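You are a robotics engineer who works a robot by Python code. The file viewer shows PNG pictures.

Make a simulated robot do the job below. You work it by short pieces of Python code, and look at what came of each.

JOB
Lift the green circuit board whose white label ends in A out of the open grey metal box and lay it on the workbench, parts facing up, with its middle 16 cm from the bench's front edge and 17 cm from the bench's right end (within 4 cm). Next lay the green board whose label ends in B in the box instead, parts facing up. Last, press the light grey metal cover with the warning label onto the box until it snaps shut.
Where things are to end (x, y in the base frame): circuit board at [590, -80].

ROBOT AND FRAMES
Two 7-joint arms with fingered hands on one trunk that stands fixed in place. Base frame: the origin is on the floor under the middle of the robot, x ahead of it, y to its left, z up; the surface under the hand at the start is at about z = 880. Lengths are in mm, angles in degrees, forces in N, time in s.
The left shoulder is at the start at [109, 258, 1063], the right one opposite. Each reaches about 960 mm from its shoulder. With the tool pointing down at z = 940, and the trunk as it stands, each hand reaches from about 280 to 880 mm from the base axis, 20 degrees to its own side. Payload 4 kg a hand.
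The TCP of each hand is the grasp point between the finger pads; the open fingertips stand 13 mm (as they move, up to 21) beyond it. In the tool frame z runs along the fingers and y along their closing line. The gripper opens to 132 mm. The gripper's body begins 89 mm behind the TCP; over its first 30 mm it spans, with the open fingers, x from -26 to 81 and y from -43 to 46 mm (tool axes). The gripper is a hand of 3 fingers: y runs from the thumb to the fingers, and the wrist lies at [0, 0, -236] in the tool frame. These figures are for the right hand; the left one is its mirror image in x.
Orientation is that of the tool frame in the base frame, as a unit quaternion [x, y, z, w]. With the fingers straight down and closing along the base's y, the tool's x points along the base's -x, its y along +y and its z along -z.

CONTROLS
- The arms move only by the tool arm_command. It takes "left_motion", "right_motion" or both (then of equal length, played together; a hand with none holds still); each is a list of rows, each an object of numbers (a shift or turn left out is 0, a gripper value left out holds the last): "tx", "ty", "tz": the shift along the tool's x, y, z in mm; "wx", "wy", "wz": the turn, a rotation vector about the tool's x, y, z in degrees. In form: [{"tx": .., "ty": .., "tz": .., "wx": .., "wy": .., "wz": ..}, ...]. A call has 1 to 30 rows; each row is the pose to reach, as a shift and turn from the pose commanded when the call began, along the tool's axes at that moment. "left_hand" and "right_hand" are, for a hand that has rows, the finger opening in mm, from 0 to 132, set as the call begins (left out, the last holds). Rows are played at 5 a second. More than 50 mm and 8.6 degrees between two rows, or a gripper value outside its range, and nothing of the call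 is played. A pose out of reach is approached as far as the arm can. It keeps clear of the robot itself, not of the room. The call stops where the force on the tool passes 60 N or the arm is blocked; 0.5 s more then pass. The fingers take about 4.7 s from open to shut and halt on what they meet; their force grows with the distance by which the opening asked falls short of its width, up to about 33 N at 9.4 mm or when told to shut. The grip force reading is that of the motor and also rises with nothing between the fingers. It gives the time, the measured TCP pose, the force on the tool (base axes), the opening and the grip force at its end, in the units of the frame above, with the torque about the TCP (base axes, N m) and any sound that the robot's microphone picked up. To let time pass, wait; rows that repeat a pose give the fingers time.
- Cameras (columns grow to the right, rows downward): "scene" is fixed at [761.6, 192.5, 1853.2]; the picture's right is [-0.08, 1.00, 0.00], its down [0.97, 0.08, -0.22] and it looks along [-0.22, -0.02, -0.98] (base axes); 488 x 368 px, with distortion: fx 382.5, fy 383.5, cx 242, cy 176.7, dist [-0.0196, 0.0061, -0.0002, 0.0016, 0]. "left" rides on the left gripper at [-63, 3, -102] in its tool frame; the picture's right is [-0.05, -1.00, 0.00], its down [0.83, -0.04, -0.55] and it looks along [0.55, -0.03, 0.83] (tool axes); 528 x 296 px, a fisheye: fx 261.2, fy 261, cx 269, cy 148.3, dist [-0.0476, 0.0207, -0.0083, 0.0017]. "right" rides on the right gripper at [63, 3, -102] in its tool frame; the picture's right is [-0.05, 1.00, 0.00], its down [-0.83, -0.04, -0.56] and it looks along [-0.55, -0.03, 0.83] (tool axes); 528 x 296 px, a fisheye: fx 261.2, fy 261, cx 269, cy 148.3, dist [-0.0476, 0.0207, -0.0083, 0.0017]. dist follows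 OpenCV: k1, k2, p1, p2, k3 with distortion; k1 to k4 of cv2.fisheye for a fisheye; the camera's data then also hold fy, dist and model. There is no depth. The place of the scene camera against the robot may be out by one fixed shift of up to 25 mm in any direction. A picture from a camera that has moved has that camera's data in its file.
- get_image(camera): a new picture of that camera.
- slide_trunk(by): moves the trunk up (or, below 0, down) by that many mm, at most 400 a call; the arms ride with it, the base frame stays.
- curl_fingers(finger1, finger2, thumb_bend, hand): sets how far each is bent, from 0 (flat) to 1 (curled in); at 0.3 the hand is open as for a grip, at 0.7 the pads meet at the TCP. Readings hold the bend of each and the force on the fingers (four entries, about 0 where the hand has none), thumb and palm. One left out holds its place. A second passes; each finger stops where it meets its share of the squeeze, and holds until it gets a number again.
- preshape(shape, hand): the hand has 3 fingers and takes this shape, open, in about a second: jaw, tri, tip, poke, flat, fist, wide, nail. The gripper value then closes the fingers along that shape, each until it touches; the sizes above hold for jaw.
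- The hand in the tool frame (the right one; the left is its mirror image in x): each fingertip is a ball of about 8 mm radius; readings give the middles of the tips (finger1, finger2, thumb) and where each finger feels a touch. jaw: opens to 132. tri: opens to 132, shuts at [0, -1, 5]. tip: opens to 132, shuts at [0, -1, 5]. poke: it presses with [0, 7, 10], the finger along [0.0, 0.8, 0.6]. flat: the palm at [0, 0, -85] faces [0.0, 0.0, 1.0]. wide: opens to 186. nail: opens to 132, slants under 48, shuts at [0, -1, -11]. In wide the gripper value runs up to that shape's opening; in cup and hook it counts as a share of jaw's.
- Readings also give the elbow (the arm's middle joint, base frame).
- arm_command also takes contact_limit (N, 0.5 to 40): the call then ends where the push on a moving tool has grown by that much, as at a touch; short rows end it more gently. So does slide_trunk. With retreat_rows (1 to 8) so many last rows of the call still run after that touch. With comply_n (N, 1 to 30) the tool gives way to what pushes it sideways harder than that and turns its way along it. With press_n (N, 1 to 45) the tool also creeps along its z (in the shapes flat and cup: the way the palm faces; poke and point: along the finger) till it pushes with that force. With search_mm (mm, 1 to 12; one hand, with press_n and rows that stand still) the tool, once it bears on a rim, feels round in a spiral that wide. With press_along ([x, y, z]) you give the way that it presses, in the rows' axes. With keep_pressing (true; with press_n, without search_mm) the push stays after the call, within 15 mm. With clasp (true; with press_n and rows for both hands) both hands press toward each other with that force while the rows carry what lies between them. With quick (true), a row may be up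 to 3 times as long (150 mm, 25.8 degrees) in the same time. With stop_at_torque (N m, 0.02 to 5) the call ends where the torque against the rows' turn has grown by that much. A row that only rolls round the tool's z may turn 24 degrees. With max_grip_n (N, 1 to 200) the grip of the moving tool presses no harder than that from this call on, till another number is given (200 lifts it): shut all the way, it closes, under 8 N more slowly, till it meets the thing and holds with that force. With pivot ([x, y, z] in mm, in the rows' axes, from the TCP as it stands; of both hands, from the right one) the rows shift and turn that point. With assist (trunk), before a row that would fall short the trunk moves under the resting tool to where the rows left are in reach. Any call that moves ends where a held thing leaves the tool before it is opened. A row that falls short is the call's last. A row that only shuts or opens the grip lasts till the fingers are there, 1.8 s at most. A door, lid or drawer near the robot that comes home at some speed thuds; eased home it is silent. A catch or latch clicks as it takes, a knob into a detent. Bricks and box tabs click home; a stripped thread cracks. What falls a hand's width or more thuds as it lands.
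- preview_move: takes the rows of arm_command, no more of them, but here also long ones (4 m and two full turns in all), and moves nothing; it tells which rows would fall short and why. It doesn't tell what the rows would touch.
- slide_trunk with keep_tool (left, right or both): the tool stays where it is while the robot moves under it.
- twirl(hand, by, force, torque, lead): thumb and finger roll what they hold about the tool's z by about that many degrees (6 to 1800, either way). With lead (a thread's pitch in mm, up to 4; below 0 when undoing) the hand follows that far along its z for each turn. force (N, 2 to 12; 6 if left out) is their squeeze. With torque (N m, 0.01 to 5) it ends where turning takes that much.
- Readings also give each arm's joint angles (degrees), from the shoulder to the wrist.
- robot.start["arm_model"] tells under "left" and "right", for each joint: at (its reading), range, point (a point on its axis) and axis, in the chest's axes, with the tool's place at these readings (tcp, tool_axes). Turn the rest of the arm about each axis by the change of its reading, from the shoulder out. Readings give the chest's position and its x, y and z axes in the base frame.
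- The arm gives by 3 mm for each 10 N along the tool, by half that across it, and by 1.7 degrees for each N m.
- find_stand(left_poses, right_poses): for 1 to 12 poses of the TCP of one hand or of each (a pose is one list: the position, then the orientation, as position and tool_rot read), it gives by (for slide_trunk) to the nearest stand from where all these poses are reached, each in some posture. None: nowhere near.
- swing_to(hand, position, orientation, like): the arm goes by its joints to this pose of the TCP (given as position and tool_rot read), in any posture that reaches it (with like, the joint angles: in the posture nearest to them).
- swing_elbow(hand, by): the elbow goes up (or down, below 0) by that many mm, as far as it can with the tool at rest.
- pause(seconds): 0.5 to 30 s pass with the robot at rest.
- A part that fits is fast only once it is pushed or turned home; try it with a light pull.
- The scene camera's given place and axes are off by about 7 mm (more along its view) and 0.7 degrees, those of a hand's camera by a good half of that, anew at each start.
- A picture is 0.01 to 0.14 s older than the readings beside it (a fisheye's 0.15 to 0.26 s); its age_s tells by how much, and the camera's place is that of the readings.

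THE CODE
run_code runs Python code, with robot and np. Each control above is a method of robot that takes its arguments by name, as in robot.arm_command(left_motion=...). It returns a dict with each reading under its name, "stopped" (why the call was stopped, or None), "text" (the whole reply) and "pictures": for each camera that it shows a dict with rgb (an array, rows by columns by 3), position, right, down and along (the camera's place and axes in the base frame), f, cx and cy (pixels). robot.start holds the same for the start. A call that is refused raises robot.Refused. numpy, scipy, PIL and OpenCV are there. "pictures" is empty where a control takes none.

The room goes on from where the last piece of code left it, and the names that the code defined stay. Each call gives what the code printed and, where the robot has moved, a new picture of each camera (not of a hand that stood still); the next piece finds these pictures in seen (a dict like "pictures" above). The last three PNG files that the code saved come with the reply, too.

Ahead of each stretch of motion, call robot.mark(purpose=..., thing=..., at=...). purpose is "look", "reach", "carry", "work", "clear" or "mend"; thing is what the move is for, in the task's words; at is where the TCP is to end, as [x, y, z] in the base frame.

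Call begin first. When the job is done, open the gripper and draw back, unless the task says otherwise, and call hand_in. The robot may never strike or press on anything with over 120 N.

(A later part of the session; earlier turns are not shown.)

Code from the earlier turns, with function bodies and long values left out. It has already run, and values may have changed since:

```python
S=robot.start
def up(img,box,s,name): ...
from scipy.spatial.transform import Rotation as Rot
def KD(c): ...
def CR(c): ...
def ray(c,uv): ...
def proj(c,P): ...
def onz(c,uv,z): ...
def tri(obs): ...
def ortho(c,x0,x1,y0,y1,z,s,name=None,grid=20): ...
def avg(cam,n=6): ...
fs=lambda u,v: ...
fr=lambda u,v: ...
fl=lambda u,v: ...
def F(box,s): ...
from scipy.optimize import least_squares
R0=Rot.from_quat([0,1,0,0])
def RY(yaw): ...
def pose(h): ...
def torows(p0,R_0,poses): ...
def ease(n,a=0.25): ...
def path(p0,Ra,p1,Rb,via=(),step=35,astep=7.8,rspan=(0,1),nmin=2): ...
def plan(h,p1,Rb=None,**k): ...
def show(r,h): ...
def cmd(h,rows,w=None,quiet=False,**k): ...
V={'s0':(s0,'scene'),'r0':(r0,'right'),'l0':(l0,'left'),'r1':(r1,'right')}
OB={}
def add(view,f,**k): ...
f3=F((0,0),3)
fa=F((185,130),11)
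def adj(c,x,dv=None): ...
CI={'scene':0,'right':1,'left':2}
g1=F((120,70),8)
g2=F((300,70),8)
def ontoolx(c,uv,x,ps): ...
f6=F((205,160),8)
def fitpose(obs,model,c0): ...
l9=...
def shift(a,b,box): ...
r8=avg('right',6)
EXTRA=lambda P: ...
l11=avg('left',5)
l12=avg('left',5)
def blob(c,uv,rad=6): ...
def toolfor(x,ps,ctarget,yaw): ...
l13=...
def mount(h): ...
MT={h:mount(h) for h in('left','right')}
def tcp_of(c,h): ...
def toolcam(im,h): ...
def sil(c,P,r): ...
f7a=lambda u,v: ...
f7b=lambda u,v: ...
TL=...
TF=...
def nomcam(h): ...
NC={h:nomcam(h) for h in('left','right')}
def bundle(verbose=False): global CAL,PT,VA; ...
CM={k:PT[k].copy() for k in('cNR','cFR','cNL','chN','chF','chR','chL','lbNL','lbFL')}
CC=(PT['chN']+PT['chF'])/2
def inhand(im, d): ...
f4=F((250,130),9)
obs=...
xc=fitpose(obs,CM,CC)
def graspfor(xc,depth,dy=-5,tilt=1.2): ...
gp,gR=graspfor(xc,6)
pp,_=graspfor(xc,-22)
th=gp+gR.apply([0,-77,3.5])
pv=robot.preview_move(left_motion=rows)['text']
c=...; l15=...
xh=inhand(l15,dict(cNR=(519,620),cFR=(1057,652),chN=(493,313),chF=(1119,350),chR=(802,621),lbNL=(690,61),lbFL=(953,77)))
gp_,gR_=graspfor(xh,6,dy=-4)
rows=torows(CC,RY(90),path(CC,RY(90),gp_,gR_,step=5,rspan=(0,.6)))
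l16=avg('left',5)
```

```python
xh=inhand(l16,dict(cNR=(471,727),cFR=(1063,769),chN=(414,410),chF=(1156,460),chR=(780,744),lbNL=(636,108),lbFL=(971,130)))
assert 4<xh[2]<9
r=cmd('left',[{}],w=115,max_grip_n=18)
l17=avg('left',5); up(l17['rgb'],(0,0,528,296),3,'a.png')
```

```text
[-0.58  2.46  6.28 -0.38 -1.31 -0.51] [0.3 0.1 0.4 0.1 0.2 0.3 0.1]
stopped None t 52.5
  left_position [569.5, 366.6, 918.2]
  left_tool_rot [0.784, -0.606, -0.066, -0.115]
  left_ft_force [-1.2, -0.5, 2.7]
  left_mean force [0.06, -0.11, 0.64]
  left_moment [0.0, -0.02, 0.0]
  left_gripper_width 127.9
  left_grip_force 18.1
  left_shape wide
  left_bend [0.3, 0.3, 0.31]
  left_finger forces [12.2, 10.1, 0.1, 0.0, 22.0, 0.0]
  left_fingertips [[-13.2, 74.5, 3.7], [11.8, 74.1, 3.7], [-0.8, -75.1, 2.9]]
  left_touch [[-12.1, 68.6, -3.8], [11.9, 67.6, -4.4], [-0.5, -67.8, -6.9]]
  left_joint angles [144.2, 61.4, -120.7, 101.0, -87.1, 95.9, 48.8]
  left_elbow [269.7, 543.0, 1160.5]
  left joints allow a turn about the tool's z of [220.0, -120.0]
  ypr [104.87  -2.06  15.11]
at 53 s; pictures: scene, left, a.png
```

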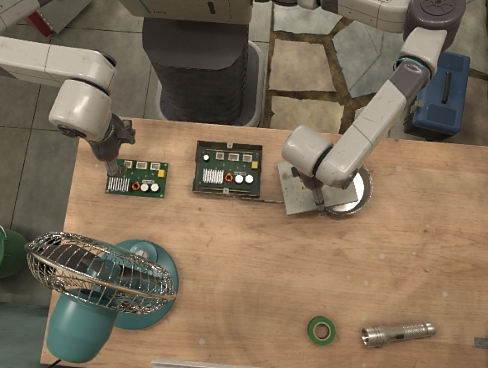

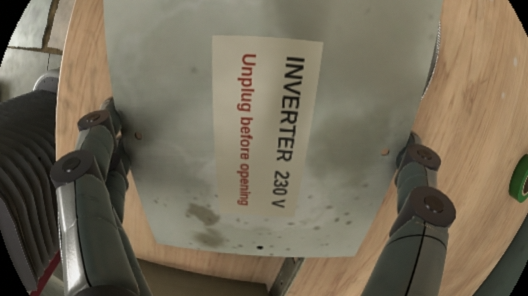

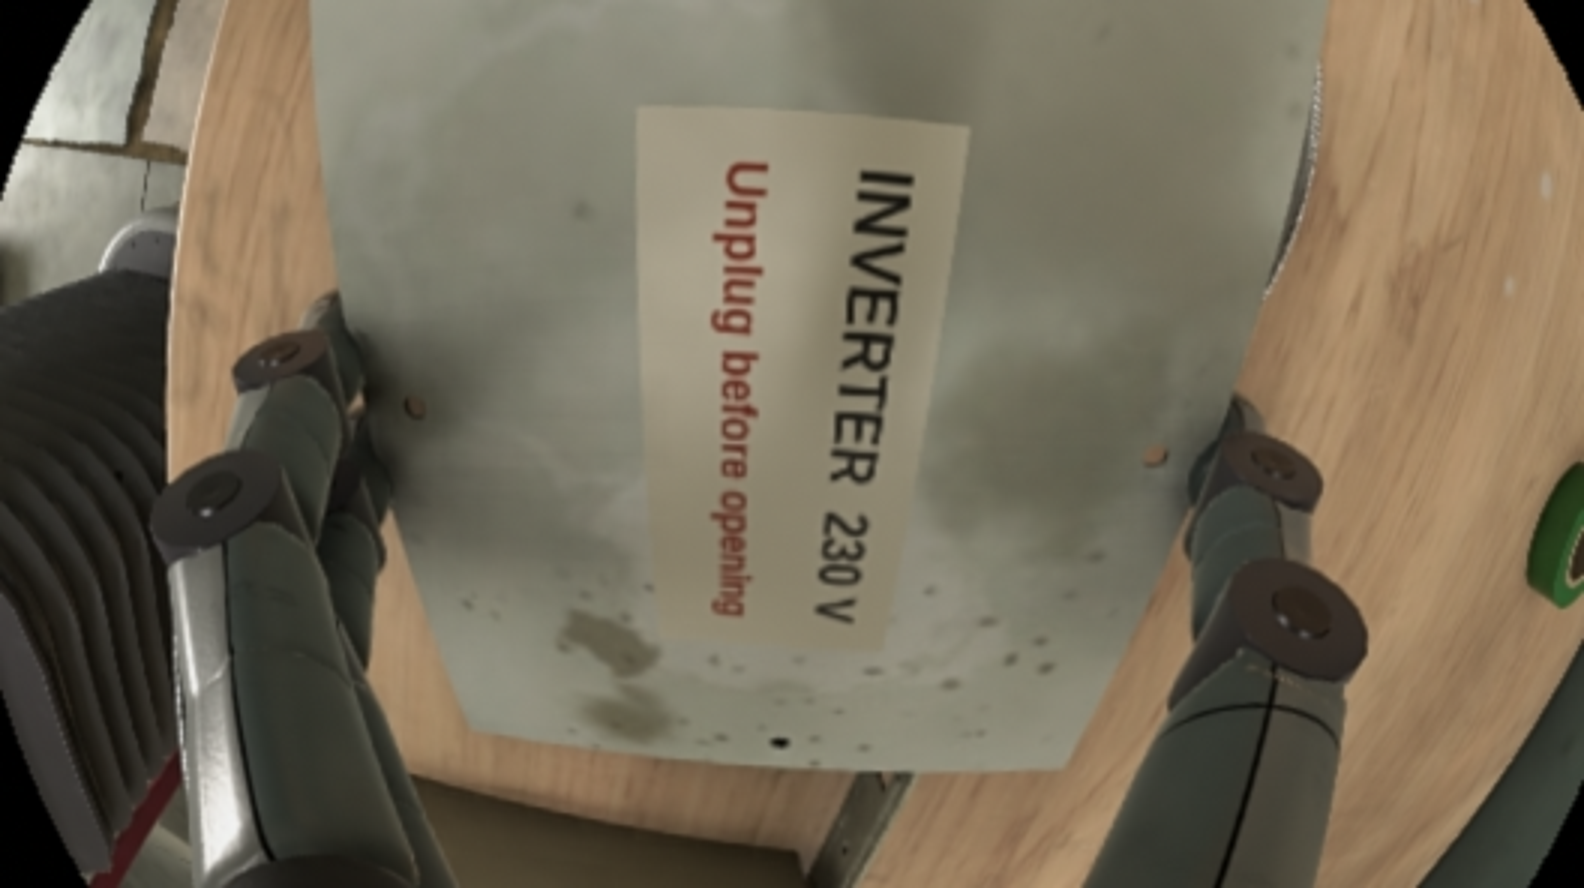

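```python
robot.mark(purpose='mend',thing='light grey metal cover (lift and level it)',at=[566,358,945])
Rlev=Rot.from_rotvec(np.radians(xh[3:])).inv()*RY(90)
Rlev=Rot.from_euler('z',0.5,degrees=True)*Rlev
rows=plan('left',[566,358,945],Rlev,via=[[569,365,935]],step=5,astep=3.2,rspan=(0.2,1))
print(len(rows))
r=cmd('left',rows)
l18=avg('left',5); up(l18['rgb'],(0,0,528,296),3,'a.png')
D17=dict(cNR=(471,727),cFR=(1063,768),chN=(415,407),chF=(1155,456),chR=(780,743),lbNL=(637,106),lbFL=(971,128))
def track(a,b,D,rad=9):
    o={}
    for k,uv in D.items():
        u,v=[int(round(t)) for t in f3(*uv)]
        try: o[k]=shift(a,b,(u-rad,v-rad,u+rad+1,v+rad+1))
        except Exception as e: o[k]=None
    return o
print(track(l17,l18,{'lbNL':D17['lbNL'],'lbFL':D17['lbFL'],'V':(838,590),'ing':(730,590),'I':(885,200)},12))
```

```text
10
stopped None t 54.9
  left_position [566.4, 356.9, 944.9]
  left_tool_rot [0.711, -0.703, -0.01, 0.004]
  left_ft_force [0.2, 0.0, -2.2]
  left_moment [-0.01, -0.02, 0.0]
  left_gripper_width 128.0
  left_grip_force 17.8
  left_shape wide
  left_bend [0.3, 0.3, 0.31]
  left_finger forces [11.7, 10.3, 0.0, 0.0, 21.9, 0.1]
  left_fingertips [[-13.2, 74.5, 3.7], [11.8, 74.1, 3.7], [-0.8, -75.1, 2.9]]
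  left_touch [[-11.8, 67.9, -4.3], [11.5, 67.2, -4.3], [-0.3, -67.9, -6.4]]
  left_joint angles [142.5, 65.8, -116.1, 95.9, -75.8, 95.9, 28.3]
  left_elbow [252.9, 555.1, 1146.0]
  left joints allow a turn about the tool's z of [200.0, -140.0]
  ypr [90.64  1.14  0.48]
{'lbNL': None, 'lbFL': array([1.17, 0.24], dtype=float32), 'V': array([ 0.97, -1.64], dtype=float32), 'ing': array([ 0.99, -1.75], dtype=float32), 'I': array([1.31, 0.55], dtype=float32)}
at 55 s; pictures: scene, left, a.png
```

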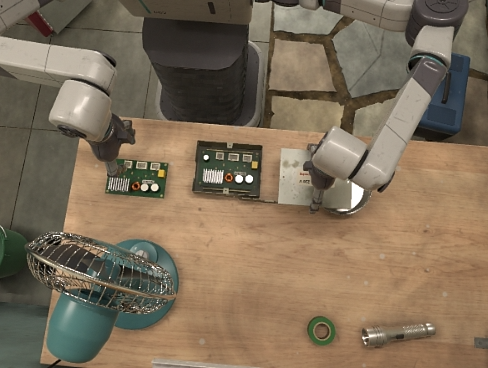

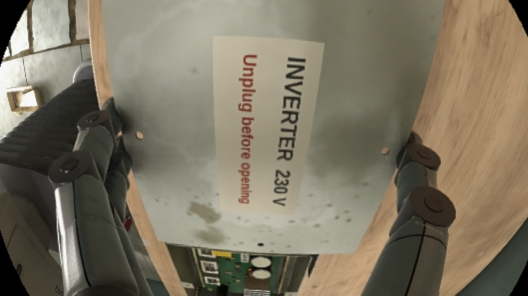

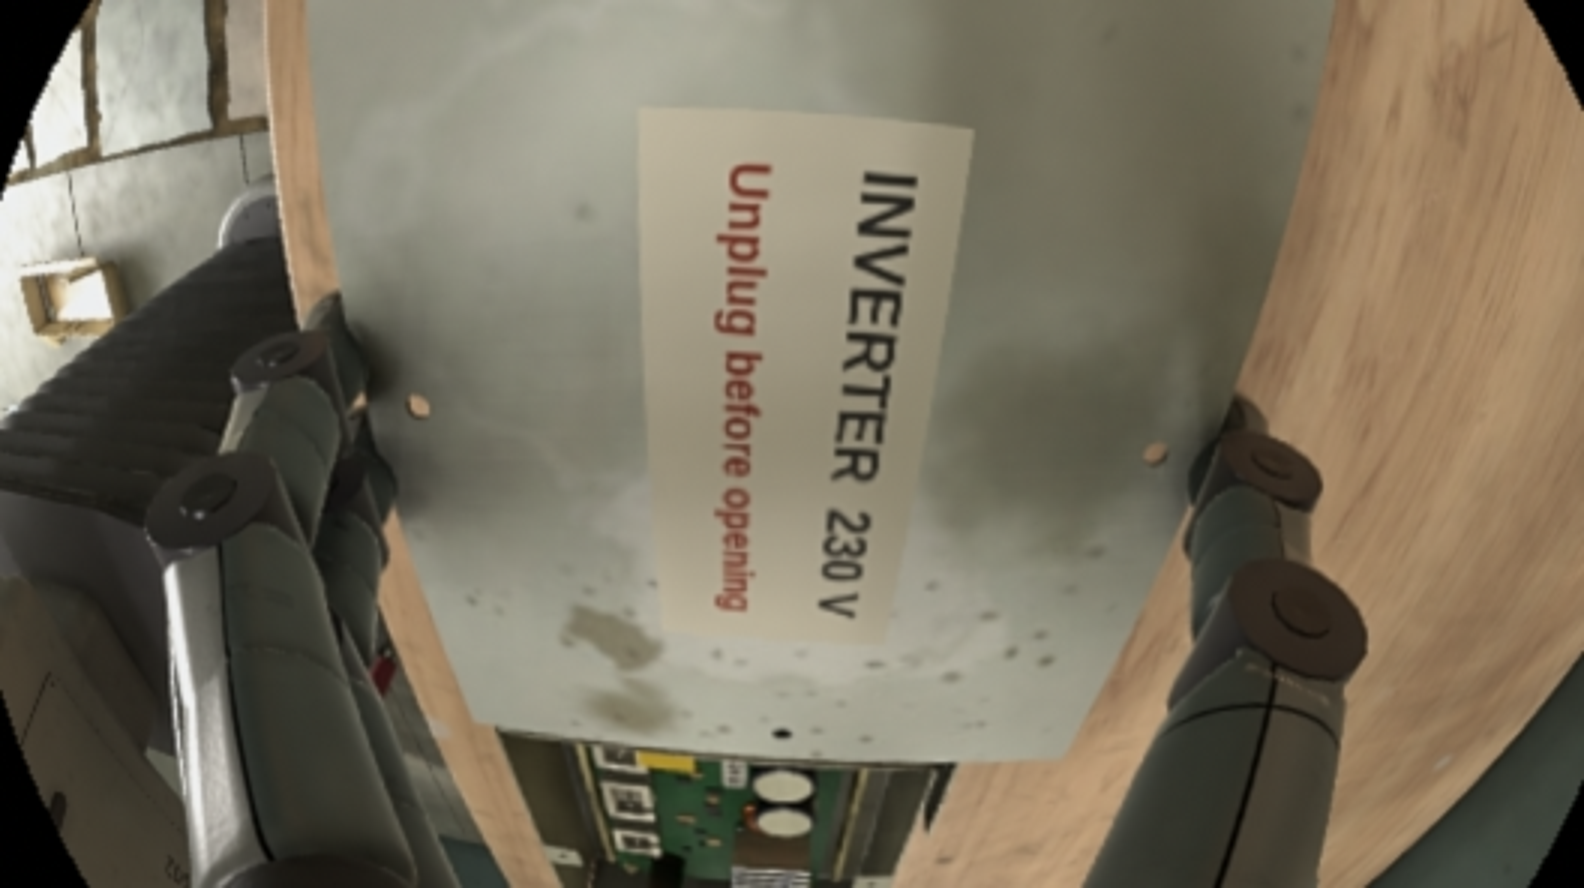

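```python
D18=dict(cNR=(476,719),cFR=(1063,757),chN=(418,406),chF=(1155,454),chR=(782,734),lbNL=(639,107),lbFL=(975,130))
xh=inhand(l18,D18)
BC=(PT['tF2']+PT['tN2'])/4+np.mean([PT[k] for k in('NR2','NL2','FR2','FL2')],0)/2; byaw=0.42; print(BC)
pt,Rt=toolfor(xh,(CC,RY(90)),[BC[0],BC[1],942],byaw); print(pt,(Rt*R0.inv()).as_euler('zyx',degrees=True))
assert xh[2]>4.5
robot.mark(purpose='carry',thing='light grey metal cover',at=[round(pt[0]),round(pt[1]),919])
rows=plan('left',pt,Rt,via=[[552,300,952],[pt[0],pt[1]+3,956]],step=20)
pv=robot.preview_move(left_motion=rows)['text'];print(len(rows),pv)
if pv.startswith('every'):
    r=cmd('left',rows)
    l19=avg('left',5); up(l19['rgb'],(0,0,528,296),3,'a.png')
    r11=avg('right',6); up(r11['rgb'],(205,160,365,296),8,'b.png')
    s5=avg('scene',5); up(s5['rgb'],(185,130,295,215),11,'c.png')
    print(track(l18,l19,{'lbFL':D17['lbFL'],'V':(838,590),'ing':(730,590),'I':(885,200)},12))
```

```text
[-0.12  2.57  5.2   0.82 -0.97 -0.51] [0.2 0.3 0.1 0.3 0.4 0.3 0.3]
[550.69316121 149.11763101 922.03034367]
[550.77002016 146.47000671 936.83571441] [90.93665151  0.96388003 -0.83571685]
14 every row is in reach
left fingertips at the last pose, as now bent (base frame): [[477.0, 158.0, 934.0], [477.0, 134.0, 934.0], [626.0, 149.0, 932.0]]
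stopped None t 58.7
  left_position [551.7, 147.7, 937.2]
  left_tool_rot [0.714, -0.7, -0.003, 0.014]
  left_ft_force [0.4, -0.2, -0.9]
  left_moment [0.01, 0.02, 0.0]
  left_gripper_width 127.2
  left_grip_force 18.1
  left_shape wide
  left_bend [0.3, 0.29, 0.32]
  left_finger forces [12.7, 10.5, 0.0, 0.1, 23.2, 0.0]
  left_fingertips [[-13.2, 74.5, 3.7], [12.1, 74.9, 4.3], [-0.6, -74.1, 4.3]]
  left_touch [[-10.2, 69.2, -5.5], [11.7, 68.8, -4.4], [-0.1, -67.1, -7.0]]
  left_joint angles [138.7, 42.3, -112.6, 99.6, -66.6, 85.8, 53.0]
  left_elbow [345.3, 465.2, 1190.5]
  left joints allow a turn about the tool's z of [220.0, -130.0]
  ypr [91.15  1.37 -0.91]
{'lbFL': array([-1.86, -0.12], dtype=float32), 'V': array([-1.36,  0.15], dtype=float32), 'ing': array([-1.31,  0.1 ], dtype=float32), 'I': array([-1.54, -0.07], dtype=float32)}
at 59 s; pictures: scene, left, a.png, b.png, c.png
```

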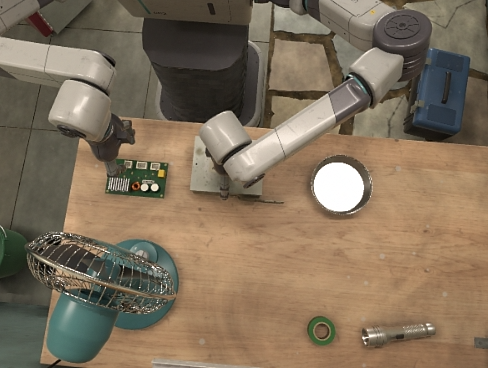

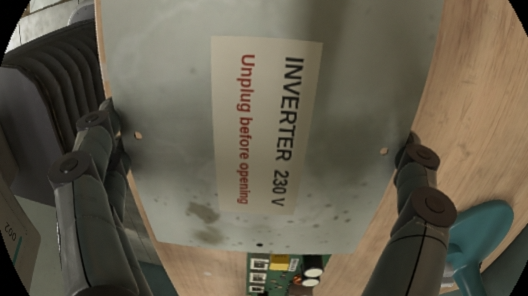

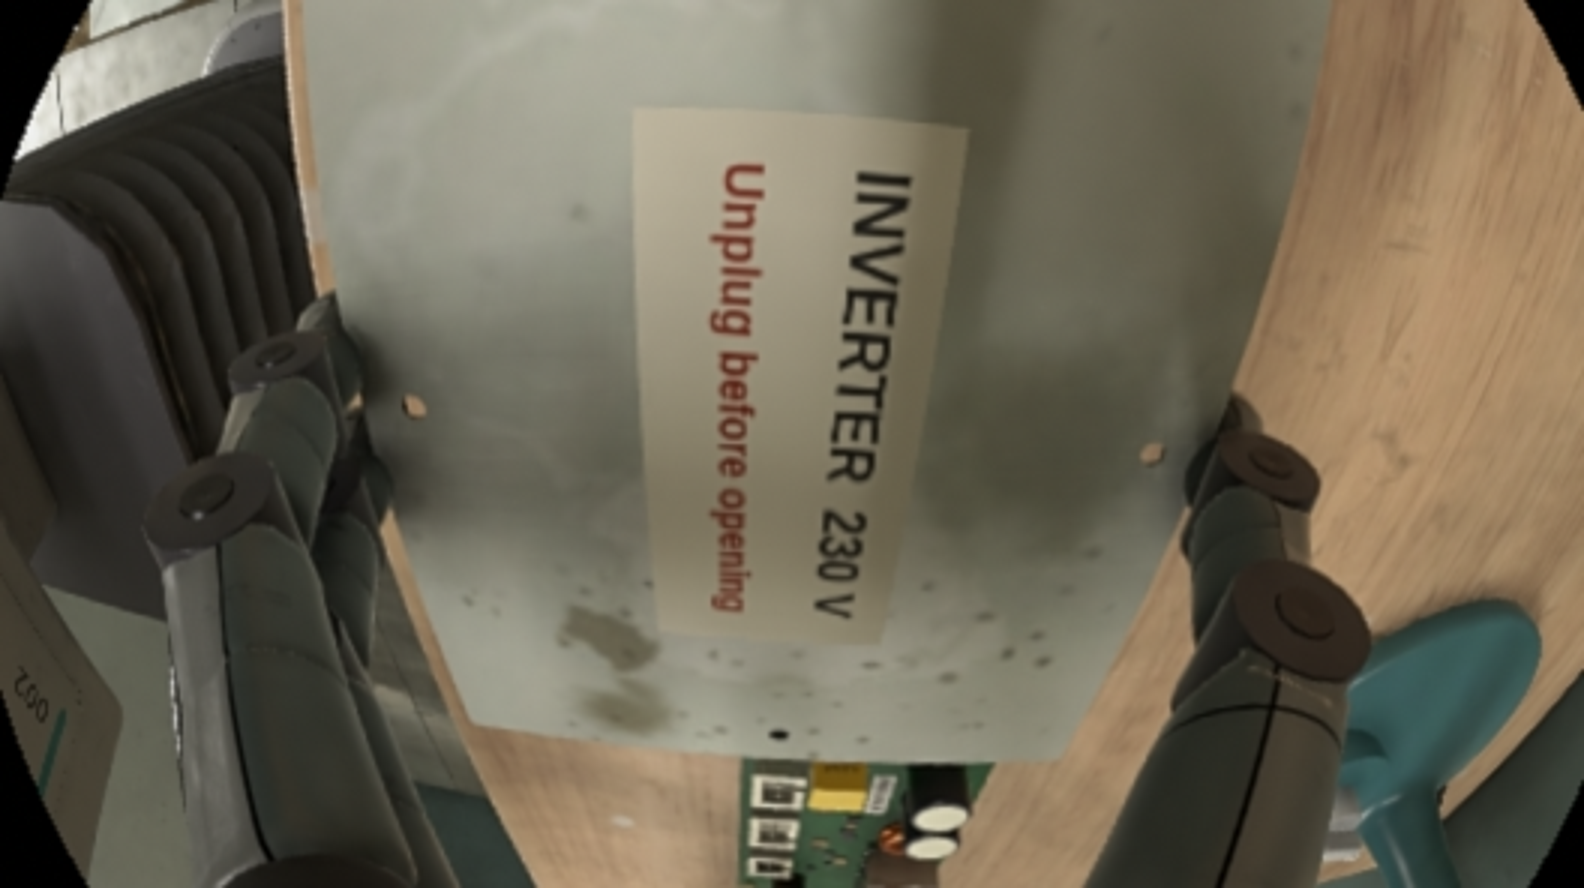

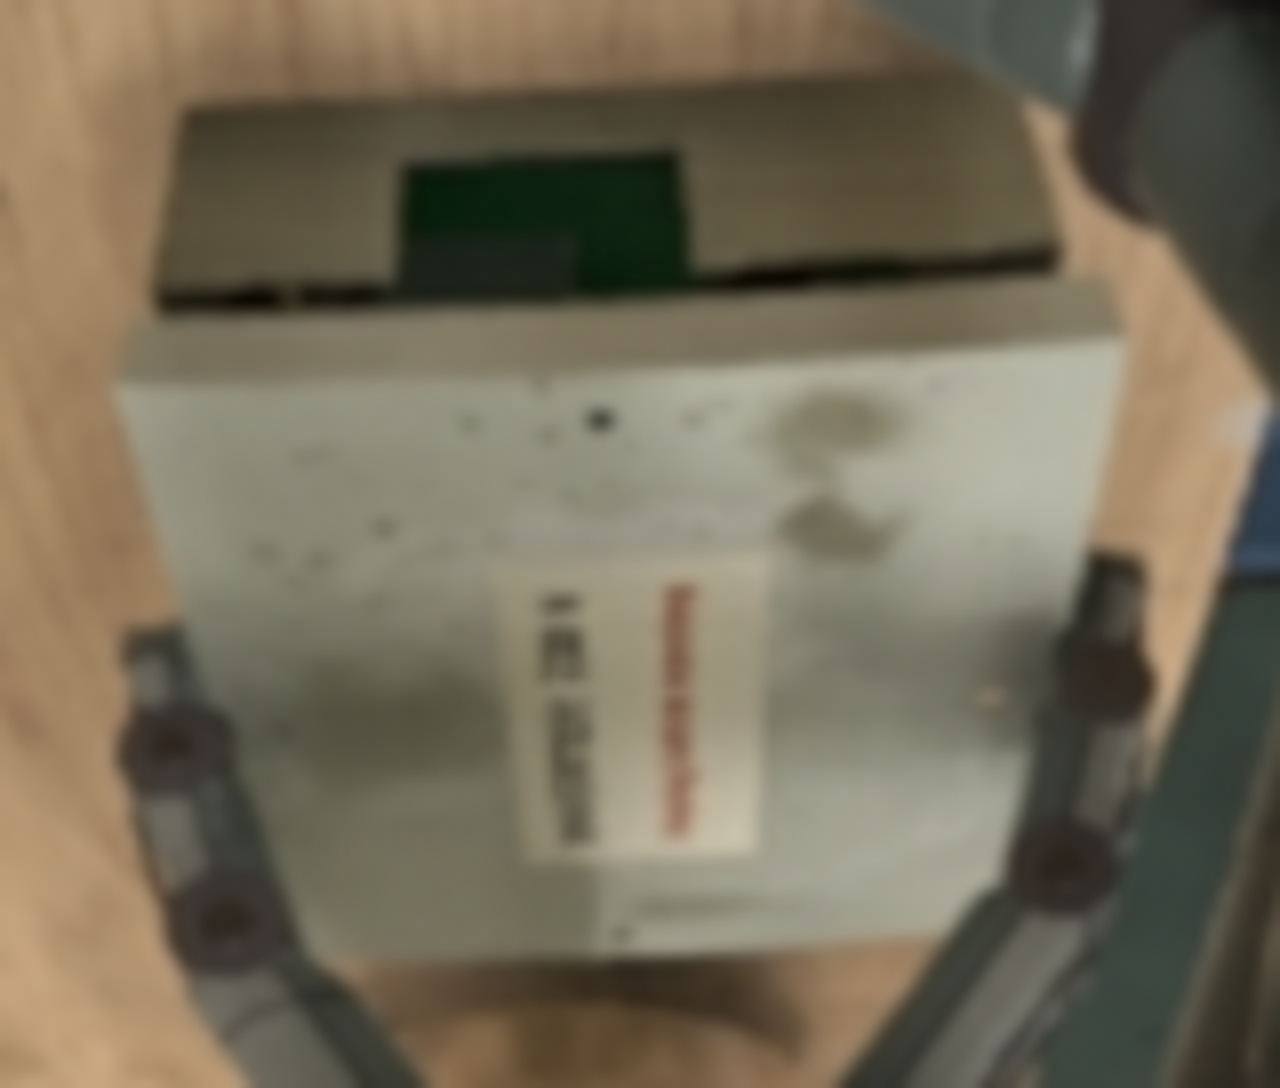

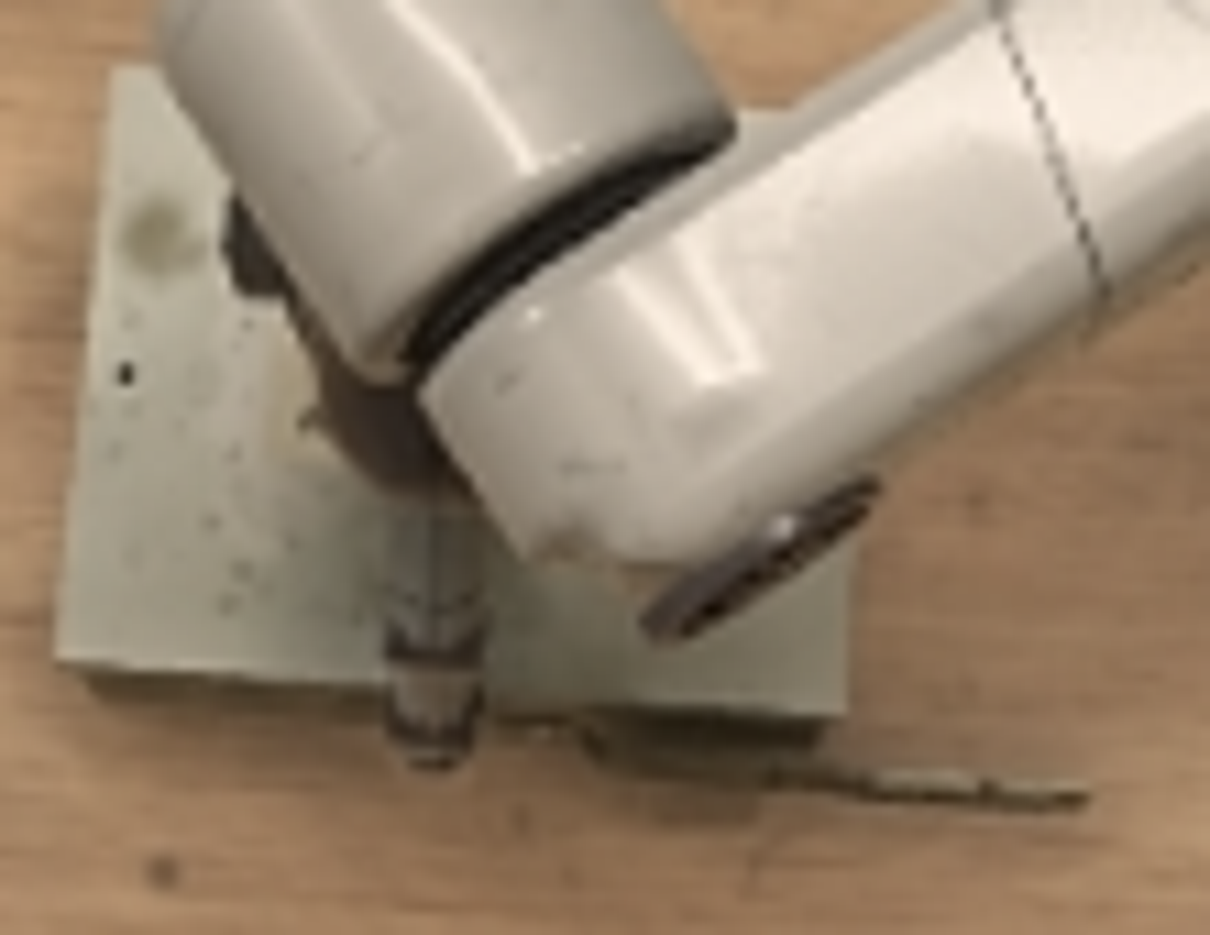

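```python
sh=np.mean([shift(r8,r11,b) for b in[(220,165,245,190),(322,162,334,186),(200,70,270,130)]],0); print(sh,[shift(r8,r11,b) for b in[(220,165,245,190),(322,162,334,186),(200,70,270,130)]])
D19=dict(cNR=(472,720),cFR=(1060,758),chN=(414,406),chF=(1152,454),chR=(779,735),lbNL=(633,107),lbFL=(970,129))
ol=[(adj(l19,CAL[2]),n,f3(*uv)) for n,uv in D19.items()]
orr=[(VA['r8'],n,np.array(f6(*uv))-sh) for n,uv in dict(cFR=(113,384),cNR=(1129,335),chR=(599,419),chL=(623,934),chN=(992,697),chF=(277,731),lbNL=(757,853),lbFL=(527,863)).items()]
osn=[(VA['s0'],n,fa(*uv)) for n,uv in dict(cNR=(112,66),cFR=(55,659),cFL=(845,716),chR=(125,373)).items()]
def jointfit(ol,other):
    def res(x):
        R=Rot.from_rotvec(np.radians(x[3:6])); W=lambda n:CC+x[:3]+R.apply(CM[n]-CC)
        return np.concatenate([(proj(adj(c,x[6:]),W(n))[0]-uv)/.3 for c,n,uv in ol]+[(proj(c,W(n))[0]-uv)/.3 for c,n,uv in other]+[x[6:]/[.8,.8,.8,.1,.1,.1]])
    s=least_squares(res,np.r_[BC-CC,np.zeros(9)],loss='soft_l1'); return s.x
for o in (ol,orr+osn):
    x=fitpose(o,CM,CC); print('  off',(CC+x[:3]-BC).round(2))
xj=jointfit(ol,orr+osn); print((CC+xj[:3]-BC).round(2),xj[3:].round(2))
```

```text
[0.05       0.18666667] [array([0.13, 0.38], dtype=float32), array([-0.09, -0.38], dtype=float32), array([0.11, 0.56], dtype=float32)]
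[-1.8620e+01 -2.8092e+02  7.4600e+00 -1.1000e-01  3.1000e-01  6.6000e-01] [0.2 0.2 0.2 0.2 0.4 0.3 0.2]
  off [-0.55 -0.04 20.73]
[ -19.74 -281.19    8.59    0.      0.85    0.84] [0.3 0.3 0.2 0.3 0.3 0.3 0.4 0.3 0.1 0.1 0.4 0.1]
  off [-1.68 -0.31 21.87]
[-1.6  -0.18 21.75] [-0.08  0.43  0.69 -1.02  0.58 -0.73 -0.01 -0.03 -0.07]
at 59 s; pictures: none, as the robot has not moved
```

```python
ps=tcp_of(l19,'left')
pt,Rt=toolfor(xj,ps,[BC[0]-0.15,BC[1],BC[2]+0.5],byaw)
rows=torows(*ps,path(*ps,pt,Rt,via=[[pt[0],pt[1],ps[0][2]-1],[pt[0],pt[1],ps[0][2]-2],[pt[0],pt[1],ps[0][2]-4]],step=3,rspan=(0,.25)))
print(len(rows),rows[-1])
r=cmd('left',rows,contact_limit=5); print(r['text'][-300:])
l20=avg('left',4); up(l20['rgb'],(0,0,528,296),3,'a.png')
r12=avg('right',6); up(r12['rgb'],(205,160,365,296),8,'b.png')
s6=avg('scene',5); up(s6['rgb'],(185,130,295,215),11,'c.png')
print(track(l19,l20,{'lbFL':D17['lbFL'],'V':(838,590),'ing':(730,590),'I':(885,200)},12))
```

```text
Traceback (most recent call last):
  File "code39", line 3, in <module>
    pt,Rt=toolfor(xj,ps,[BC[0]-0.15,BC[1],BC[2]+0.5],byaw)
          ~~~~~~~^^^^^^^^^^^^^^^^^^^^^^^^^^^^^^^^^^^^^^^^^
  File "code28", line 8, in toolfor
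    Rc=Rot.from_rotvec(np.radians(x[3:])); D=Rot.from_euler('z',yaw,degrees=True)*Rc.inv()
ValueError: Expected `rot_vec` to have shape (3,) or (N, 3), got (9,)
at 59 s; pictures: none, as the robot has not moved
```

```python
ps=tcp_of(l19,'left')
pt,Rt=toolfor(xj[:6],ps,[BC[0]-0.15,BC[1],BC[2]+0.5],byaw)
rows=torows(*ps,path(*ps,pt,Rt,via=[[pt[0],pt[1],ps[0][2]-1],[pt[0],pt[1],ps[0][2]-2],[pt[0],pt[1],ps[0][2]-4]],step=3,rspan=(0,.25)))
print(len(rows),rows[-1])
r=cmd('left',rows,contact_limit=5); print(r['text'][-300:])
l20=avg('left',4); up(l20['rgb'],(0,0,528,296),3,'a.png')
r12=avg('right',6); up(r12['rgb'],(205,160,365,296),8,'b.png')
s6=avg('scene',5); up(s6['rgb'],(185,130,295,215),11,'c.png')
print(track(l19,l20,{'lbFL':D17['lbFL'],'V':(838,590),'ing':(730,590),'I':(885,200)},12))
```

```text
9 {'tx': -0.45035383137427704, 'ty': -1.9396475209267456, 'tz': 21.194937004463316, 'wx': 0.4303140744694947, 'wy': -0.07959186972512775, 'wz': 0.27831626447534125}
stopped stopped in row 9 (left hand): the force on the tool changed by as much as was asked; the commanded pose now lies on the row's line, as far along as the tool got t 60.9
  left_position [553.5, 147.3, 923.0]
  left_tool_rot [0.714, -0.7, 0.001, 0.011]
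  left_ft_force [0.3, -0.6, 0.0]
  left_moment [-0.08, 0.0, -0.04]
  left_gripper_width 127.1
  left_grip_force 17.7
  left_shape wide
  left_bend [0.3, 0.29, 0.32]
  left_finger forces [12.8, 9.8, 0.0, 0.0, 22.5, 0.1]
  left_fingertips [[-11.5, 75.0, 3.7], [12.1, 74.9, 4.3], [-0.6, -74.1, 4.3]]
  left_touch [[-10.4, 69.3, -4.3], [12.7, 68.6, -5.2], [-0.6, -67.3, -6.8]]
  left_joint angles [137.4, 42.7, -112.9, 100.1, -68.2, 84.2, 53.1]
  left_elbow [347.6, 465.7, 1184.5]
  left joints allow a turn about the tool's z of [220.0, -130.0]
  ypr [91.14  0.8  -0.98]
[-114.0, 347.0]
chest position: [77.2, 0.9, 1073.1]
chest axes: [[0.9514, -0.0001, -0.3078], [0.0, 1.0, -0.0004], [0.3078, 0.0004, 0.9514]]
stopped in row 9 (left hand): the force on the tool changed by as much as was asked; the commanded pose now lies on the row's line, as far along as the tool got
{'lbFL': array([-1.94, -1.29], dtype=float32), 'V': array([-0.48,  2.87], dtype=float32), 'ing': array([-0.81,  3.15], dtype=float32), 'I': array([-0.67, -1.53], dtype=float32)}
at 61 s; pictures: scene, left, a.png, b.png, c.png
```

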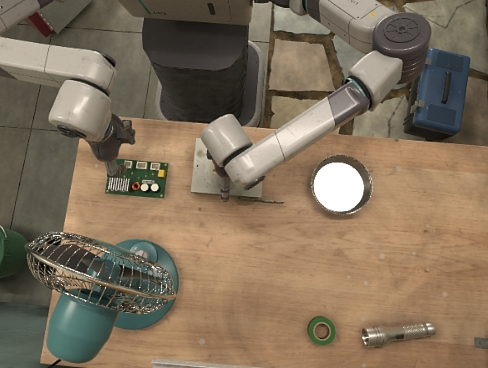

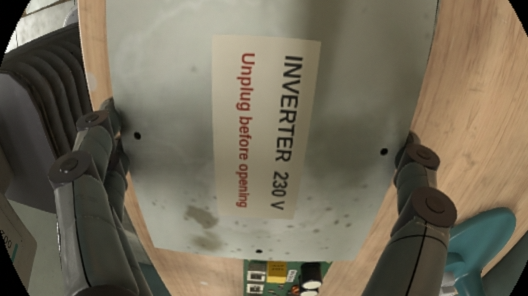

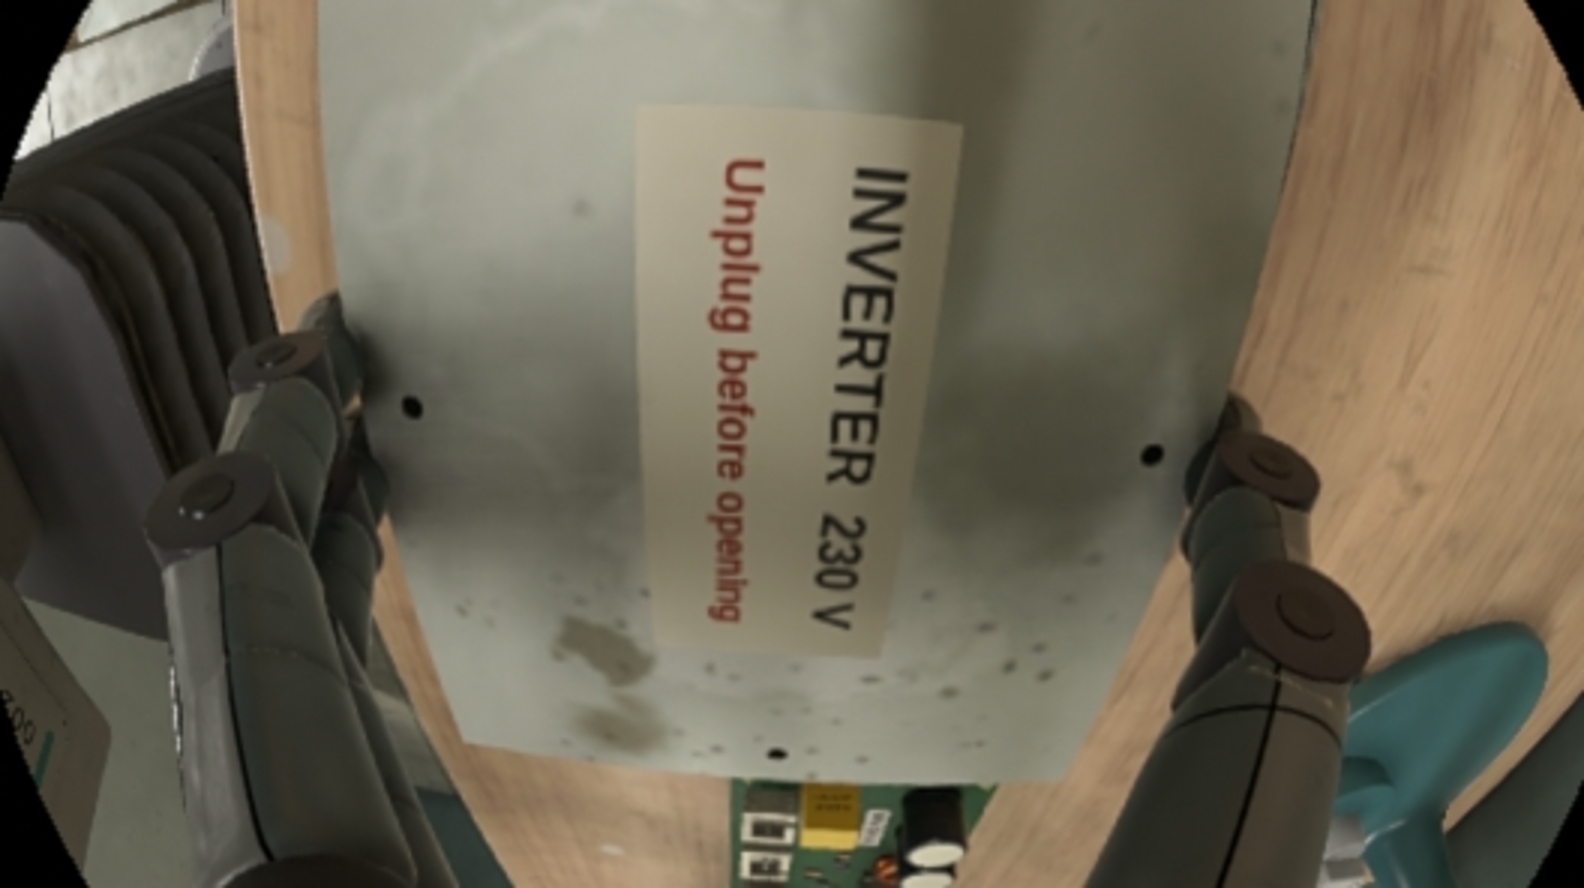

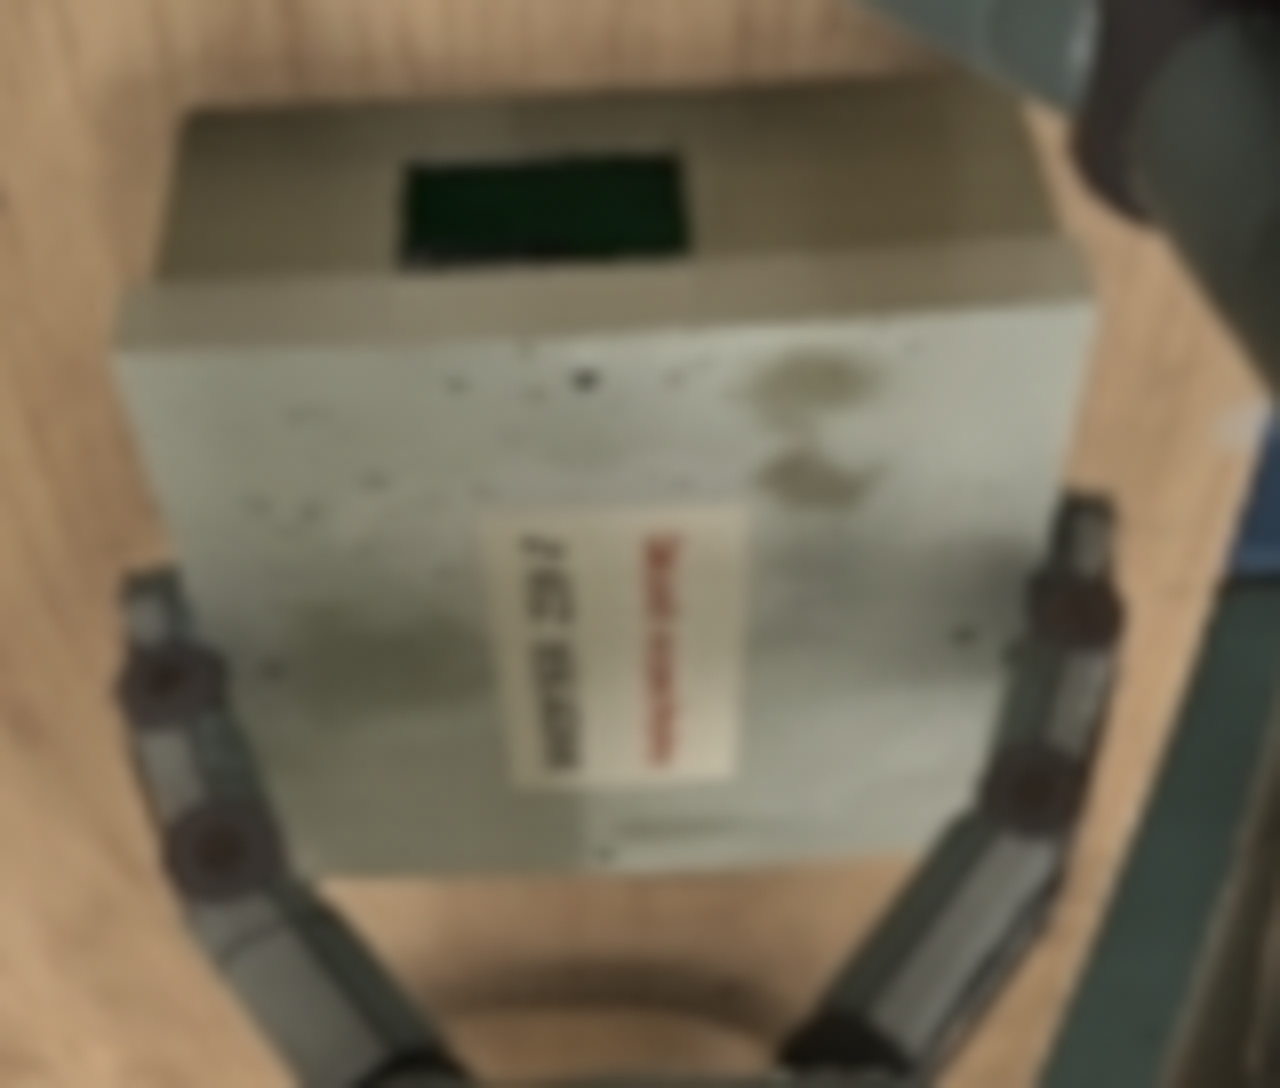

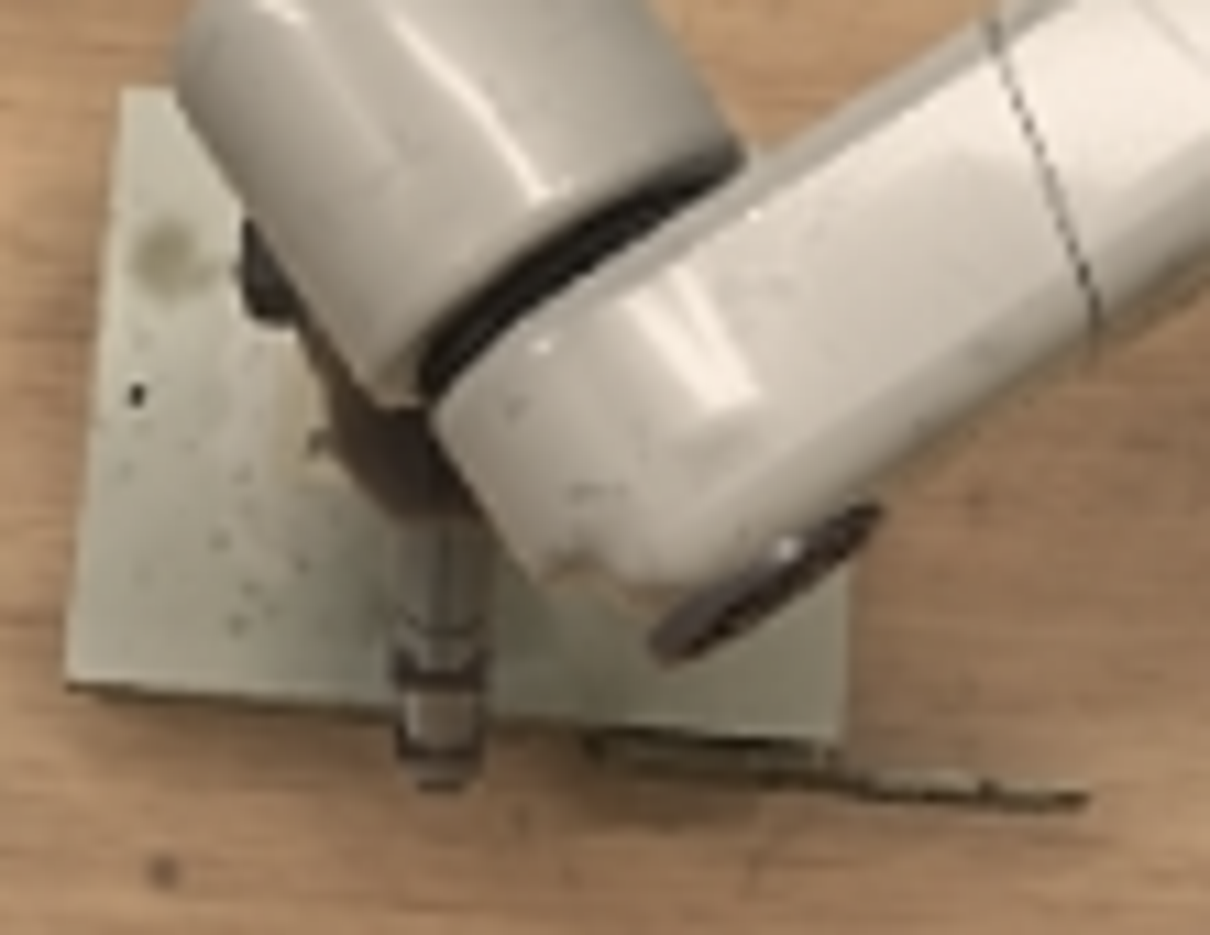

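```python
sh=np.mean([shift(r8,r12,b) for b in[(220,165,245,188),(322,162,334,184),(200,70,270,130)]],0); print(sh,[shift(r8,r12,b) for b in[(220,165,245,188),(322,162,334,184),(200,70,270,130)]])
D20=dict(cNR=(464,741),cFR=(1063,778),chN=(412,407),chF=(1152,455),chR=(777,754),lbNL=(636,103),lbFL=(964,125))
ol=[(adj(l20,CAL[2]),n,f3(*uv)) for n,uv in D20.items()]
orr=[(VA['r8'],n,np.array(f6(*uv))-sh) for n,uv in dict(cFR=(109,352),cNR=(1102,299),chR=(585,380),chL=(604,854),chN=(964,635),chF=(272,669),lbNL=(736,776),lbFL=(513,789)).items()]
osn=[(VA['s0'],n,fa(*uv)) for n,uv in dict(cNR=(122,87),cFR=(66,681),cFL=(842,741),chR=(137,393)).items()]
for o in (ol,orr+osn):
    x=fitpose(o,CM,CC); print('  off',(CC+x[:3]-BC).round(2))
xj=jointfit(ol,orr+osn); print((CC+xj[:3]-BC).round(2),xj[3:].round(2))
Rb=Rot.from_euler('z',byaw,degrees=True)
def corners(x):
    R=Rot.from_rotvec(np.radians(x[3:6]))
    for n,q in dict(NR=(-67.5,-85.3),FR=(67.5,-85.3),NL=(-67.5,85.3),FL=(67.5,85.3)).items():
        print(n,'skirt bottom outer',Rb.inv().apply(CC+x[:3]+R.apply([*q,-13])-BC).round(1),'box',Rb.inv().apply(PT[n+'2']-BC).round(1))
corners(xj)
```

```text
Traceback (most recent call last):
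  File "code41", line 2, in <module>
    sh=np.mean([shift(r8,r12,b) for b in[(220,165,245,188),(322,162,334,184),(200,70,270,130)]],0); print(sh,[shift(r8,r12,b) for b in[(220,165,245,188),(322,162,334,184),(200,70,270,130)]])
                ~~~~~^^^^^^^^^^
  File "code23", line 5, in shift
    return cv2.findTransformECC(A,B,np.eye(2,3,dtype=np.float32),cv2.MOTION_TRANSLATION,(3,100,1e-6),None,3)[1][:,2].round(2)
           ~~~~~~~~~~~~~~~~~~~~^^^^^^^^^^^^^^^^^^^^^^^^^^^^^^^^^^^^^^^^^^^^^^^^^^^^^^^^^^^^^^^^^^^^^^^^^^^^^
cv2.error: OpenCV(4.12.0) /io/opencv/modules/video/src/ecc.cpp:589: error: (-7:Iterations do not converge) The algorithm stopped before its convergence. The correlation is going to be minimized. Images may be uncorrelated or non-overlapped in function 'findTransformECC'
at 61 s; pictures: none, as the robot has not moved
```

```python
print(shift(r8,r12,(250,174,296,188)),shift(r8,r12,(200,70,270,130)),shift(r11,r12,(220,165,296,188)),shift(r11,r12,(200,70,270,130)))
sh=np.array([0.2,0.4])
D20=dict(cNR=(464,741),cFR=(1063,778),chN=(412,407),chF=(1152,455),chR=(777,754),lbNL=(636,103),lbFL=(964,125))
ol=[(adj(l20,CAL[2]),n,f3(*uv)) for n,uv in D20.items()]
orr=[(VA['r8'],n,np.array(f6(*uv))-sh) for n,uv in dict(cFR=(109,352),cNR=(1102,299),chR=(585,380),chL=(604,854),chN=(964,635),chF=(272,669),lbNL=(736,776),lbFL=(513,789)).items()]
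osn=[(VA['s0'],n,fa(*uv)) for n,uv in dict(cNR=(122,87),cFR=(66,681),cFL=(842,741),chR=(137,393)).items()]
for o in (ol,orr+osn):
    x=fitpose(o,CM,CC); print('  off',(CC+x[:3]-BC).round(2))
xj=jointfit(ol,orr+osn); print((CC+xj[:3]-BC).round(2),xj[3:].round(2))
Rb=Rot.from_euler('z',byaw,degrees=True)
def corners(x):
    R=Rot.from_rotvec(np.radians(x[3:6]))
    for n,q in dict(NR=(-67.5,-85.3),FR=(67.5,-85.3),NL=(-67.5,85.3),FL=(67.5,85.3)).items():
        print(n,'skirt bottom outer',Rb.inv().apply(CC+x[:3]+R.apply([*q,-13])-BC).round(1),'box',Rb.inv().apply(PT[n+'2']-BC).round(1))
corners(xj)
```

```text
[ 1.01 -0.26] [0.17 0.88] [0.09 0.49] [0.06 0.37]
[-1.7490e+01 -2.7922e+02 -6.0200e+00 -3.9500e+00 -3.0000e-02  5.6000e-01] [0.2 0.1 0.3 0.1 0.  0.4 0.3]
  off [0.58 1.66 7.25]
[-1.7380e+01 -2.7983e+02 -5.8200e+00 -4.0400e+00  1.8000e-01  5.6000e-01] [0.2 0.5 0.2 0.4 0.1 0.1 0.3 0.3 0.2 0.6 0.3 0.3]
  off [0.69 1.06 7.45]
[0.69 1.19 7.35] [-3.99  0.04  0.54  0.1   0.4   0.16 -0.02 -0.02 -0.01]
NR skirt bottom outer [-66.6 -84.9   0.4] box [-63.7 -81.8  -0.3]
FR skirt bottom outer [ 68.4 -84.7   0.3] box [ 63.7 -82.1   0.3]
NL skirt bottom outer [-67.   85.2 -11.5] box [-64.   82.5  -0.1]
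FL skirt bottom outer [ 68.   85.5 -11.6] box [64.5 82.5  0.2]
at 61 s; pictures: none, as the robot has not moved
```

```python
def wrows(h,ds):
    R=pose(h)[1]; return [dict(zip(('tx','ty','tz'),map(float,R.inv().apply(d)))) for d in ds]
robot.mark(purpose='carry',thing='light grey metal cover',at=[552.5,145.5,920])
r=cmd('left',wrows('left',[[-.3,-.6,0],[-.6,-1.2,0],[-.8,-1.7,0]]),contact_limit=6); print(r['text'][-200:])
l21=avg('left',4); up(l21['rgb'],(0,0,528,296),3,'a.png')
r13=avg('right',6); up(r13['rgb'],(205,160,365,296),8,'b.png')
s7=avg('scene',5); up(s7['rgb'],(185,130,295,215),11,'c.png')
print(track(l19,l21,{'lbFL':D17['lbFL'],'V':(838,590),'ing':(730,590),'I':(885,200)},12))
```

```text
stopped None t 61.7
  left_position [552.2, 146.6, 921.8]
  left_tool_rot [0.715, -0.699, 0.001, 0.01]
  left_ft_force [-0.1, 0.2, -2.2]
  left_moment [0.0, 0.03, -0.01]
  left_gripper_width 127.1
  left_grip_force 18.1
  left_shape wide
  left_bend [0.3, 0.29, 0.32]
  left_finger forces [12.7, 9.6, 0.1, 0.0, 22.5, 0.0]
  left_fingertips [[-11.5, 75.0, 3.7], [12.1, 74.9, 4.3], [-0.6, -74.1, 4.3]]
  left_touch [[-10.9, 69.3, -4.8], [11.1, 68.4, -5.1], [-0.2, -66.8, -7.5]]
  left_joint angles [137.3, 42.4, -112.9, 100.2, -68.2, 84.2, 53.5]
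  left_elbow [349.8, 466.6, 1183.4]
  left joints allow a turn about the tool's z of [220.0, -130.0]
  ypr [91.3   0.72 -0.9 ]
e tool's z of: [220.0, -130.0]
trunk travel left (down, up): [-114.0, 347.0]
chest position: [77.5, 0.9, 1073.1]
chest axes: [[0.9514, -0.0001, -0.3081], [0.0, 1.0, -0.0003], [0.3081, 0.0003, 0.9514]]
{'lbFL': array([-0.83, -0.22], dtype=float32), 'V': array([-0.43,  0.23], dtype=float32), 'ing': array([-0.21,  0.18], dtype=float32), 'I': array([-0.25, -0.2 ], dtype=float32)}
at 62 s; pictures: scene, a.png, b.png, c.png
```

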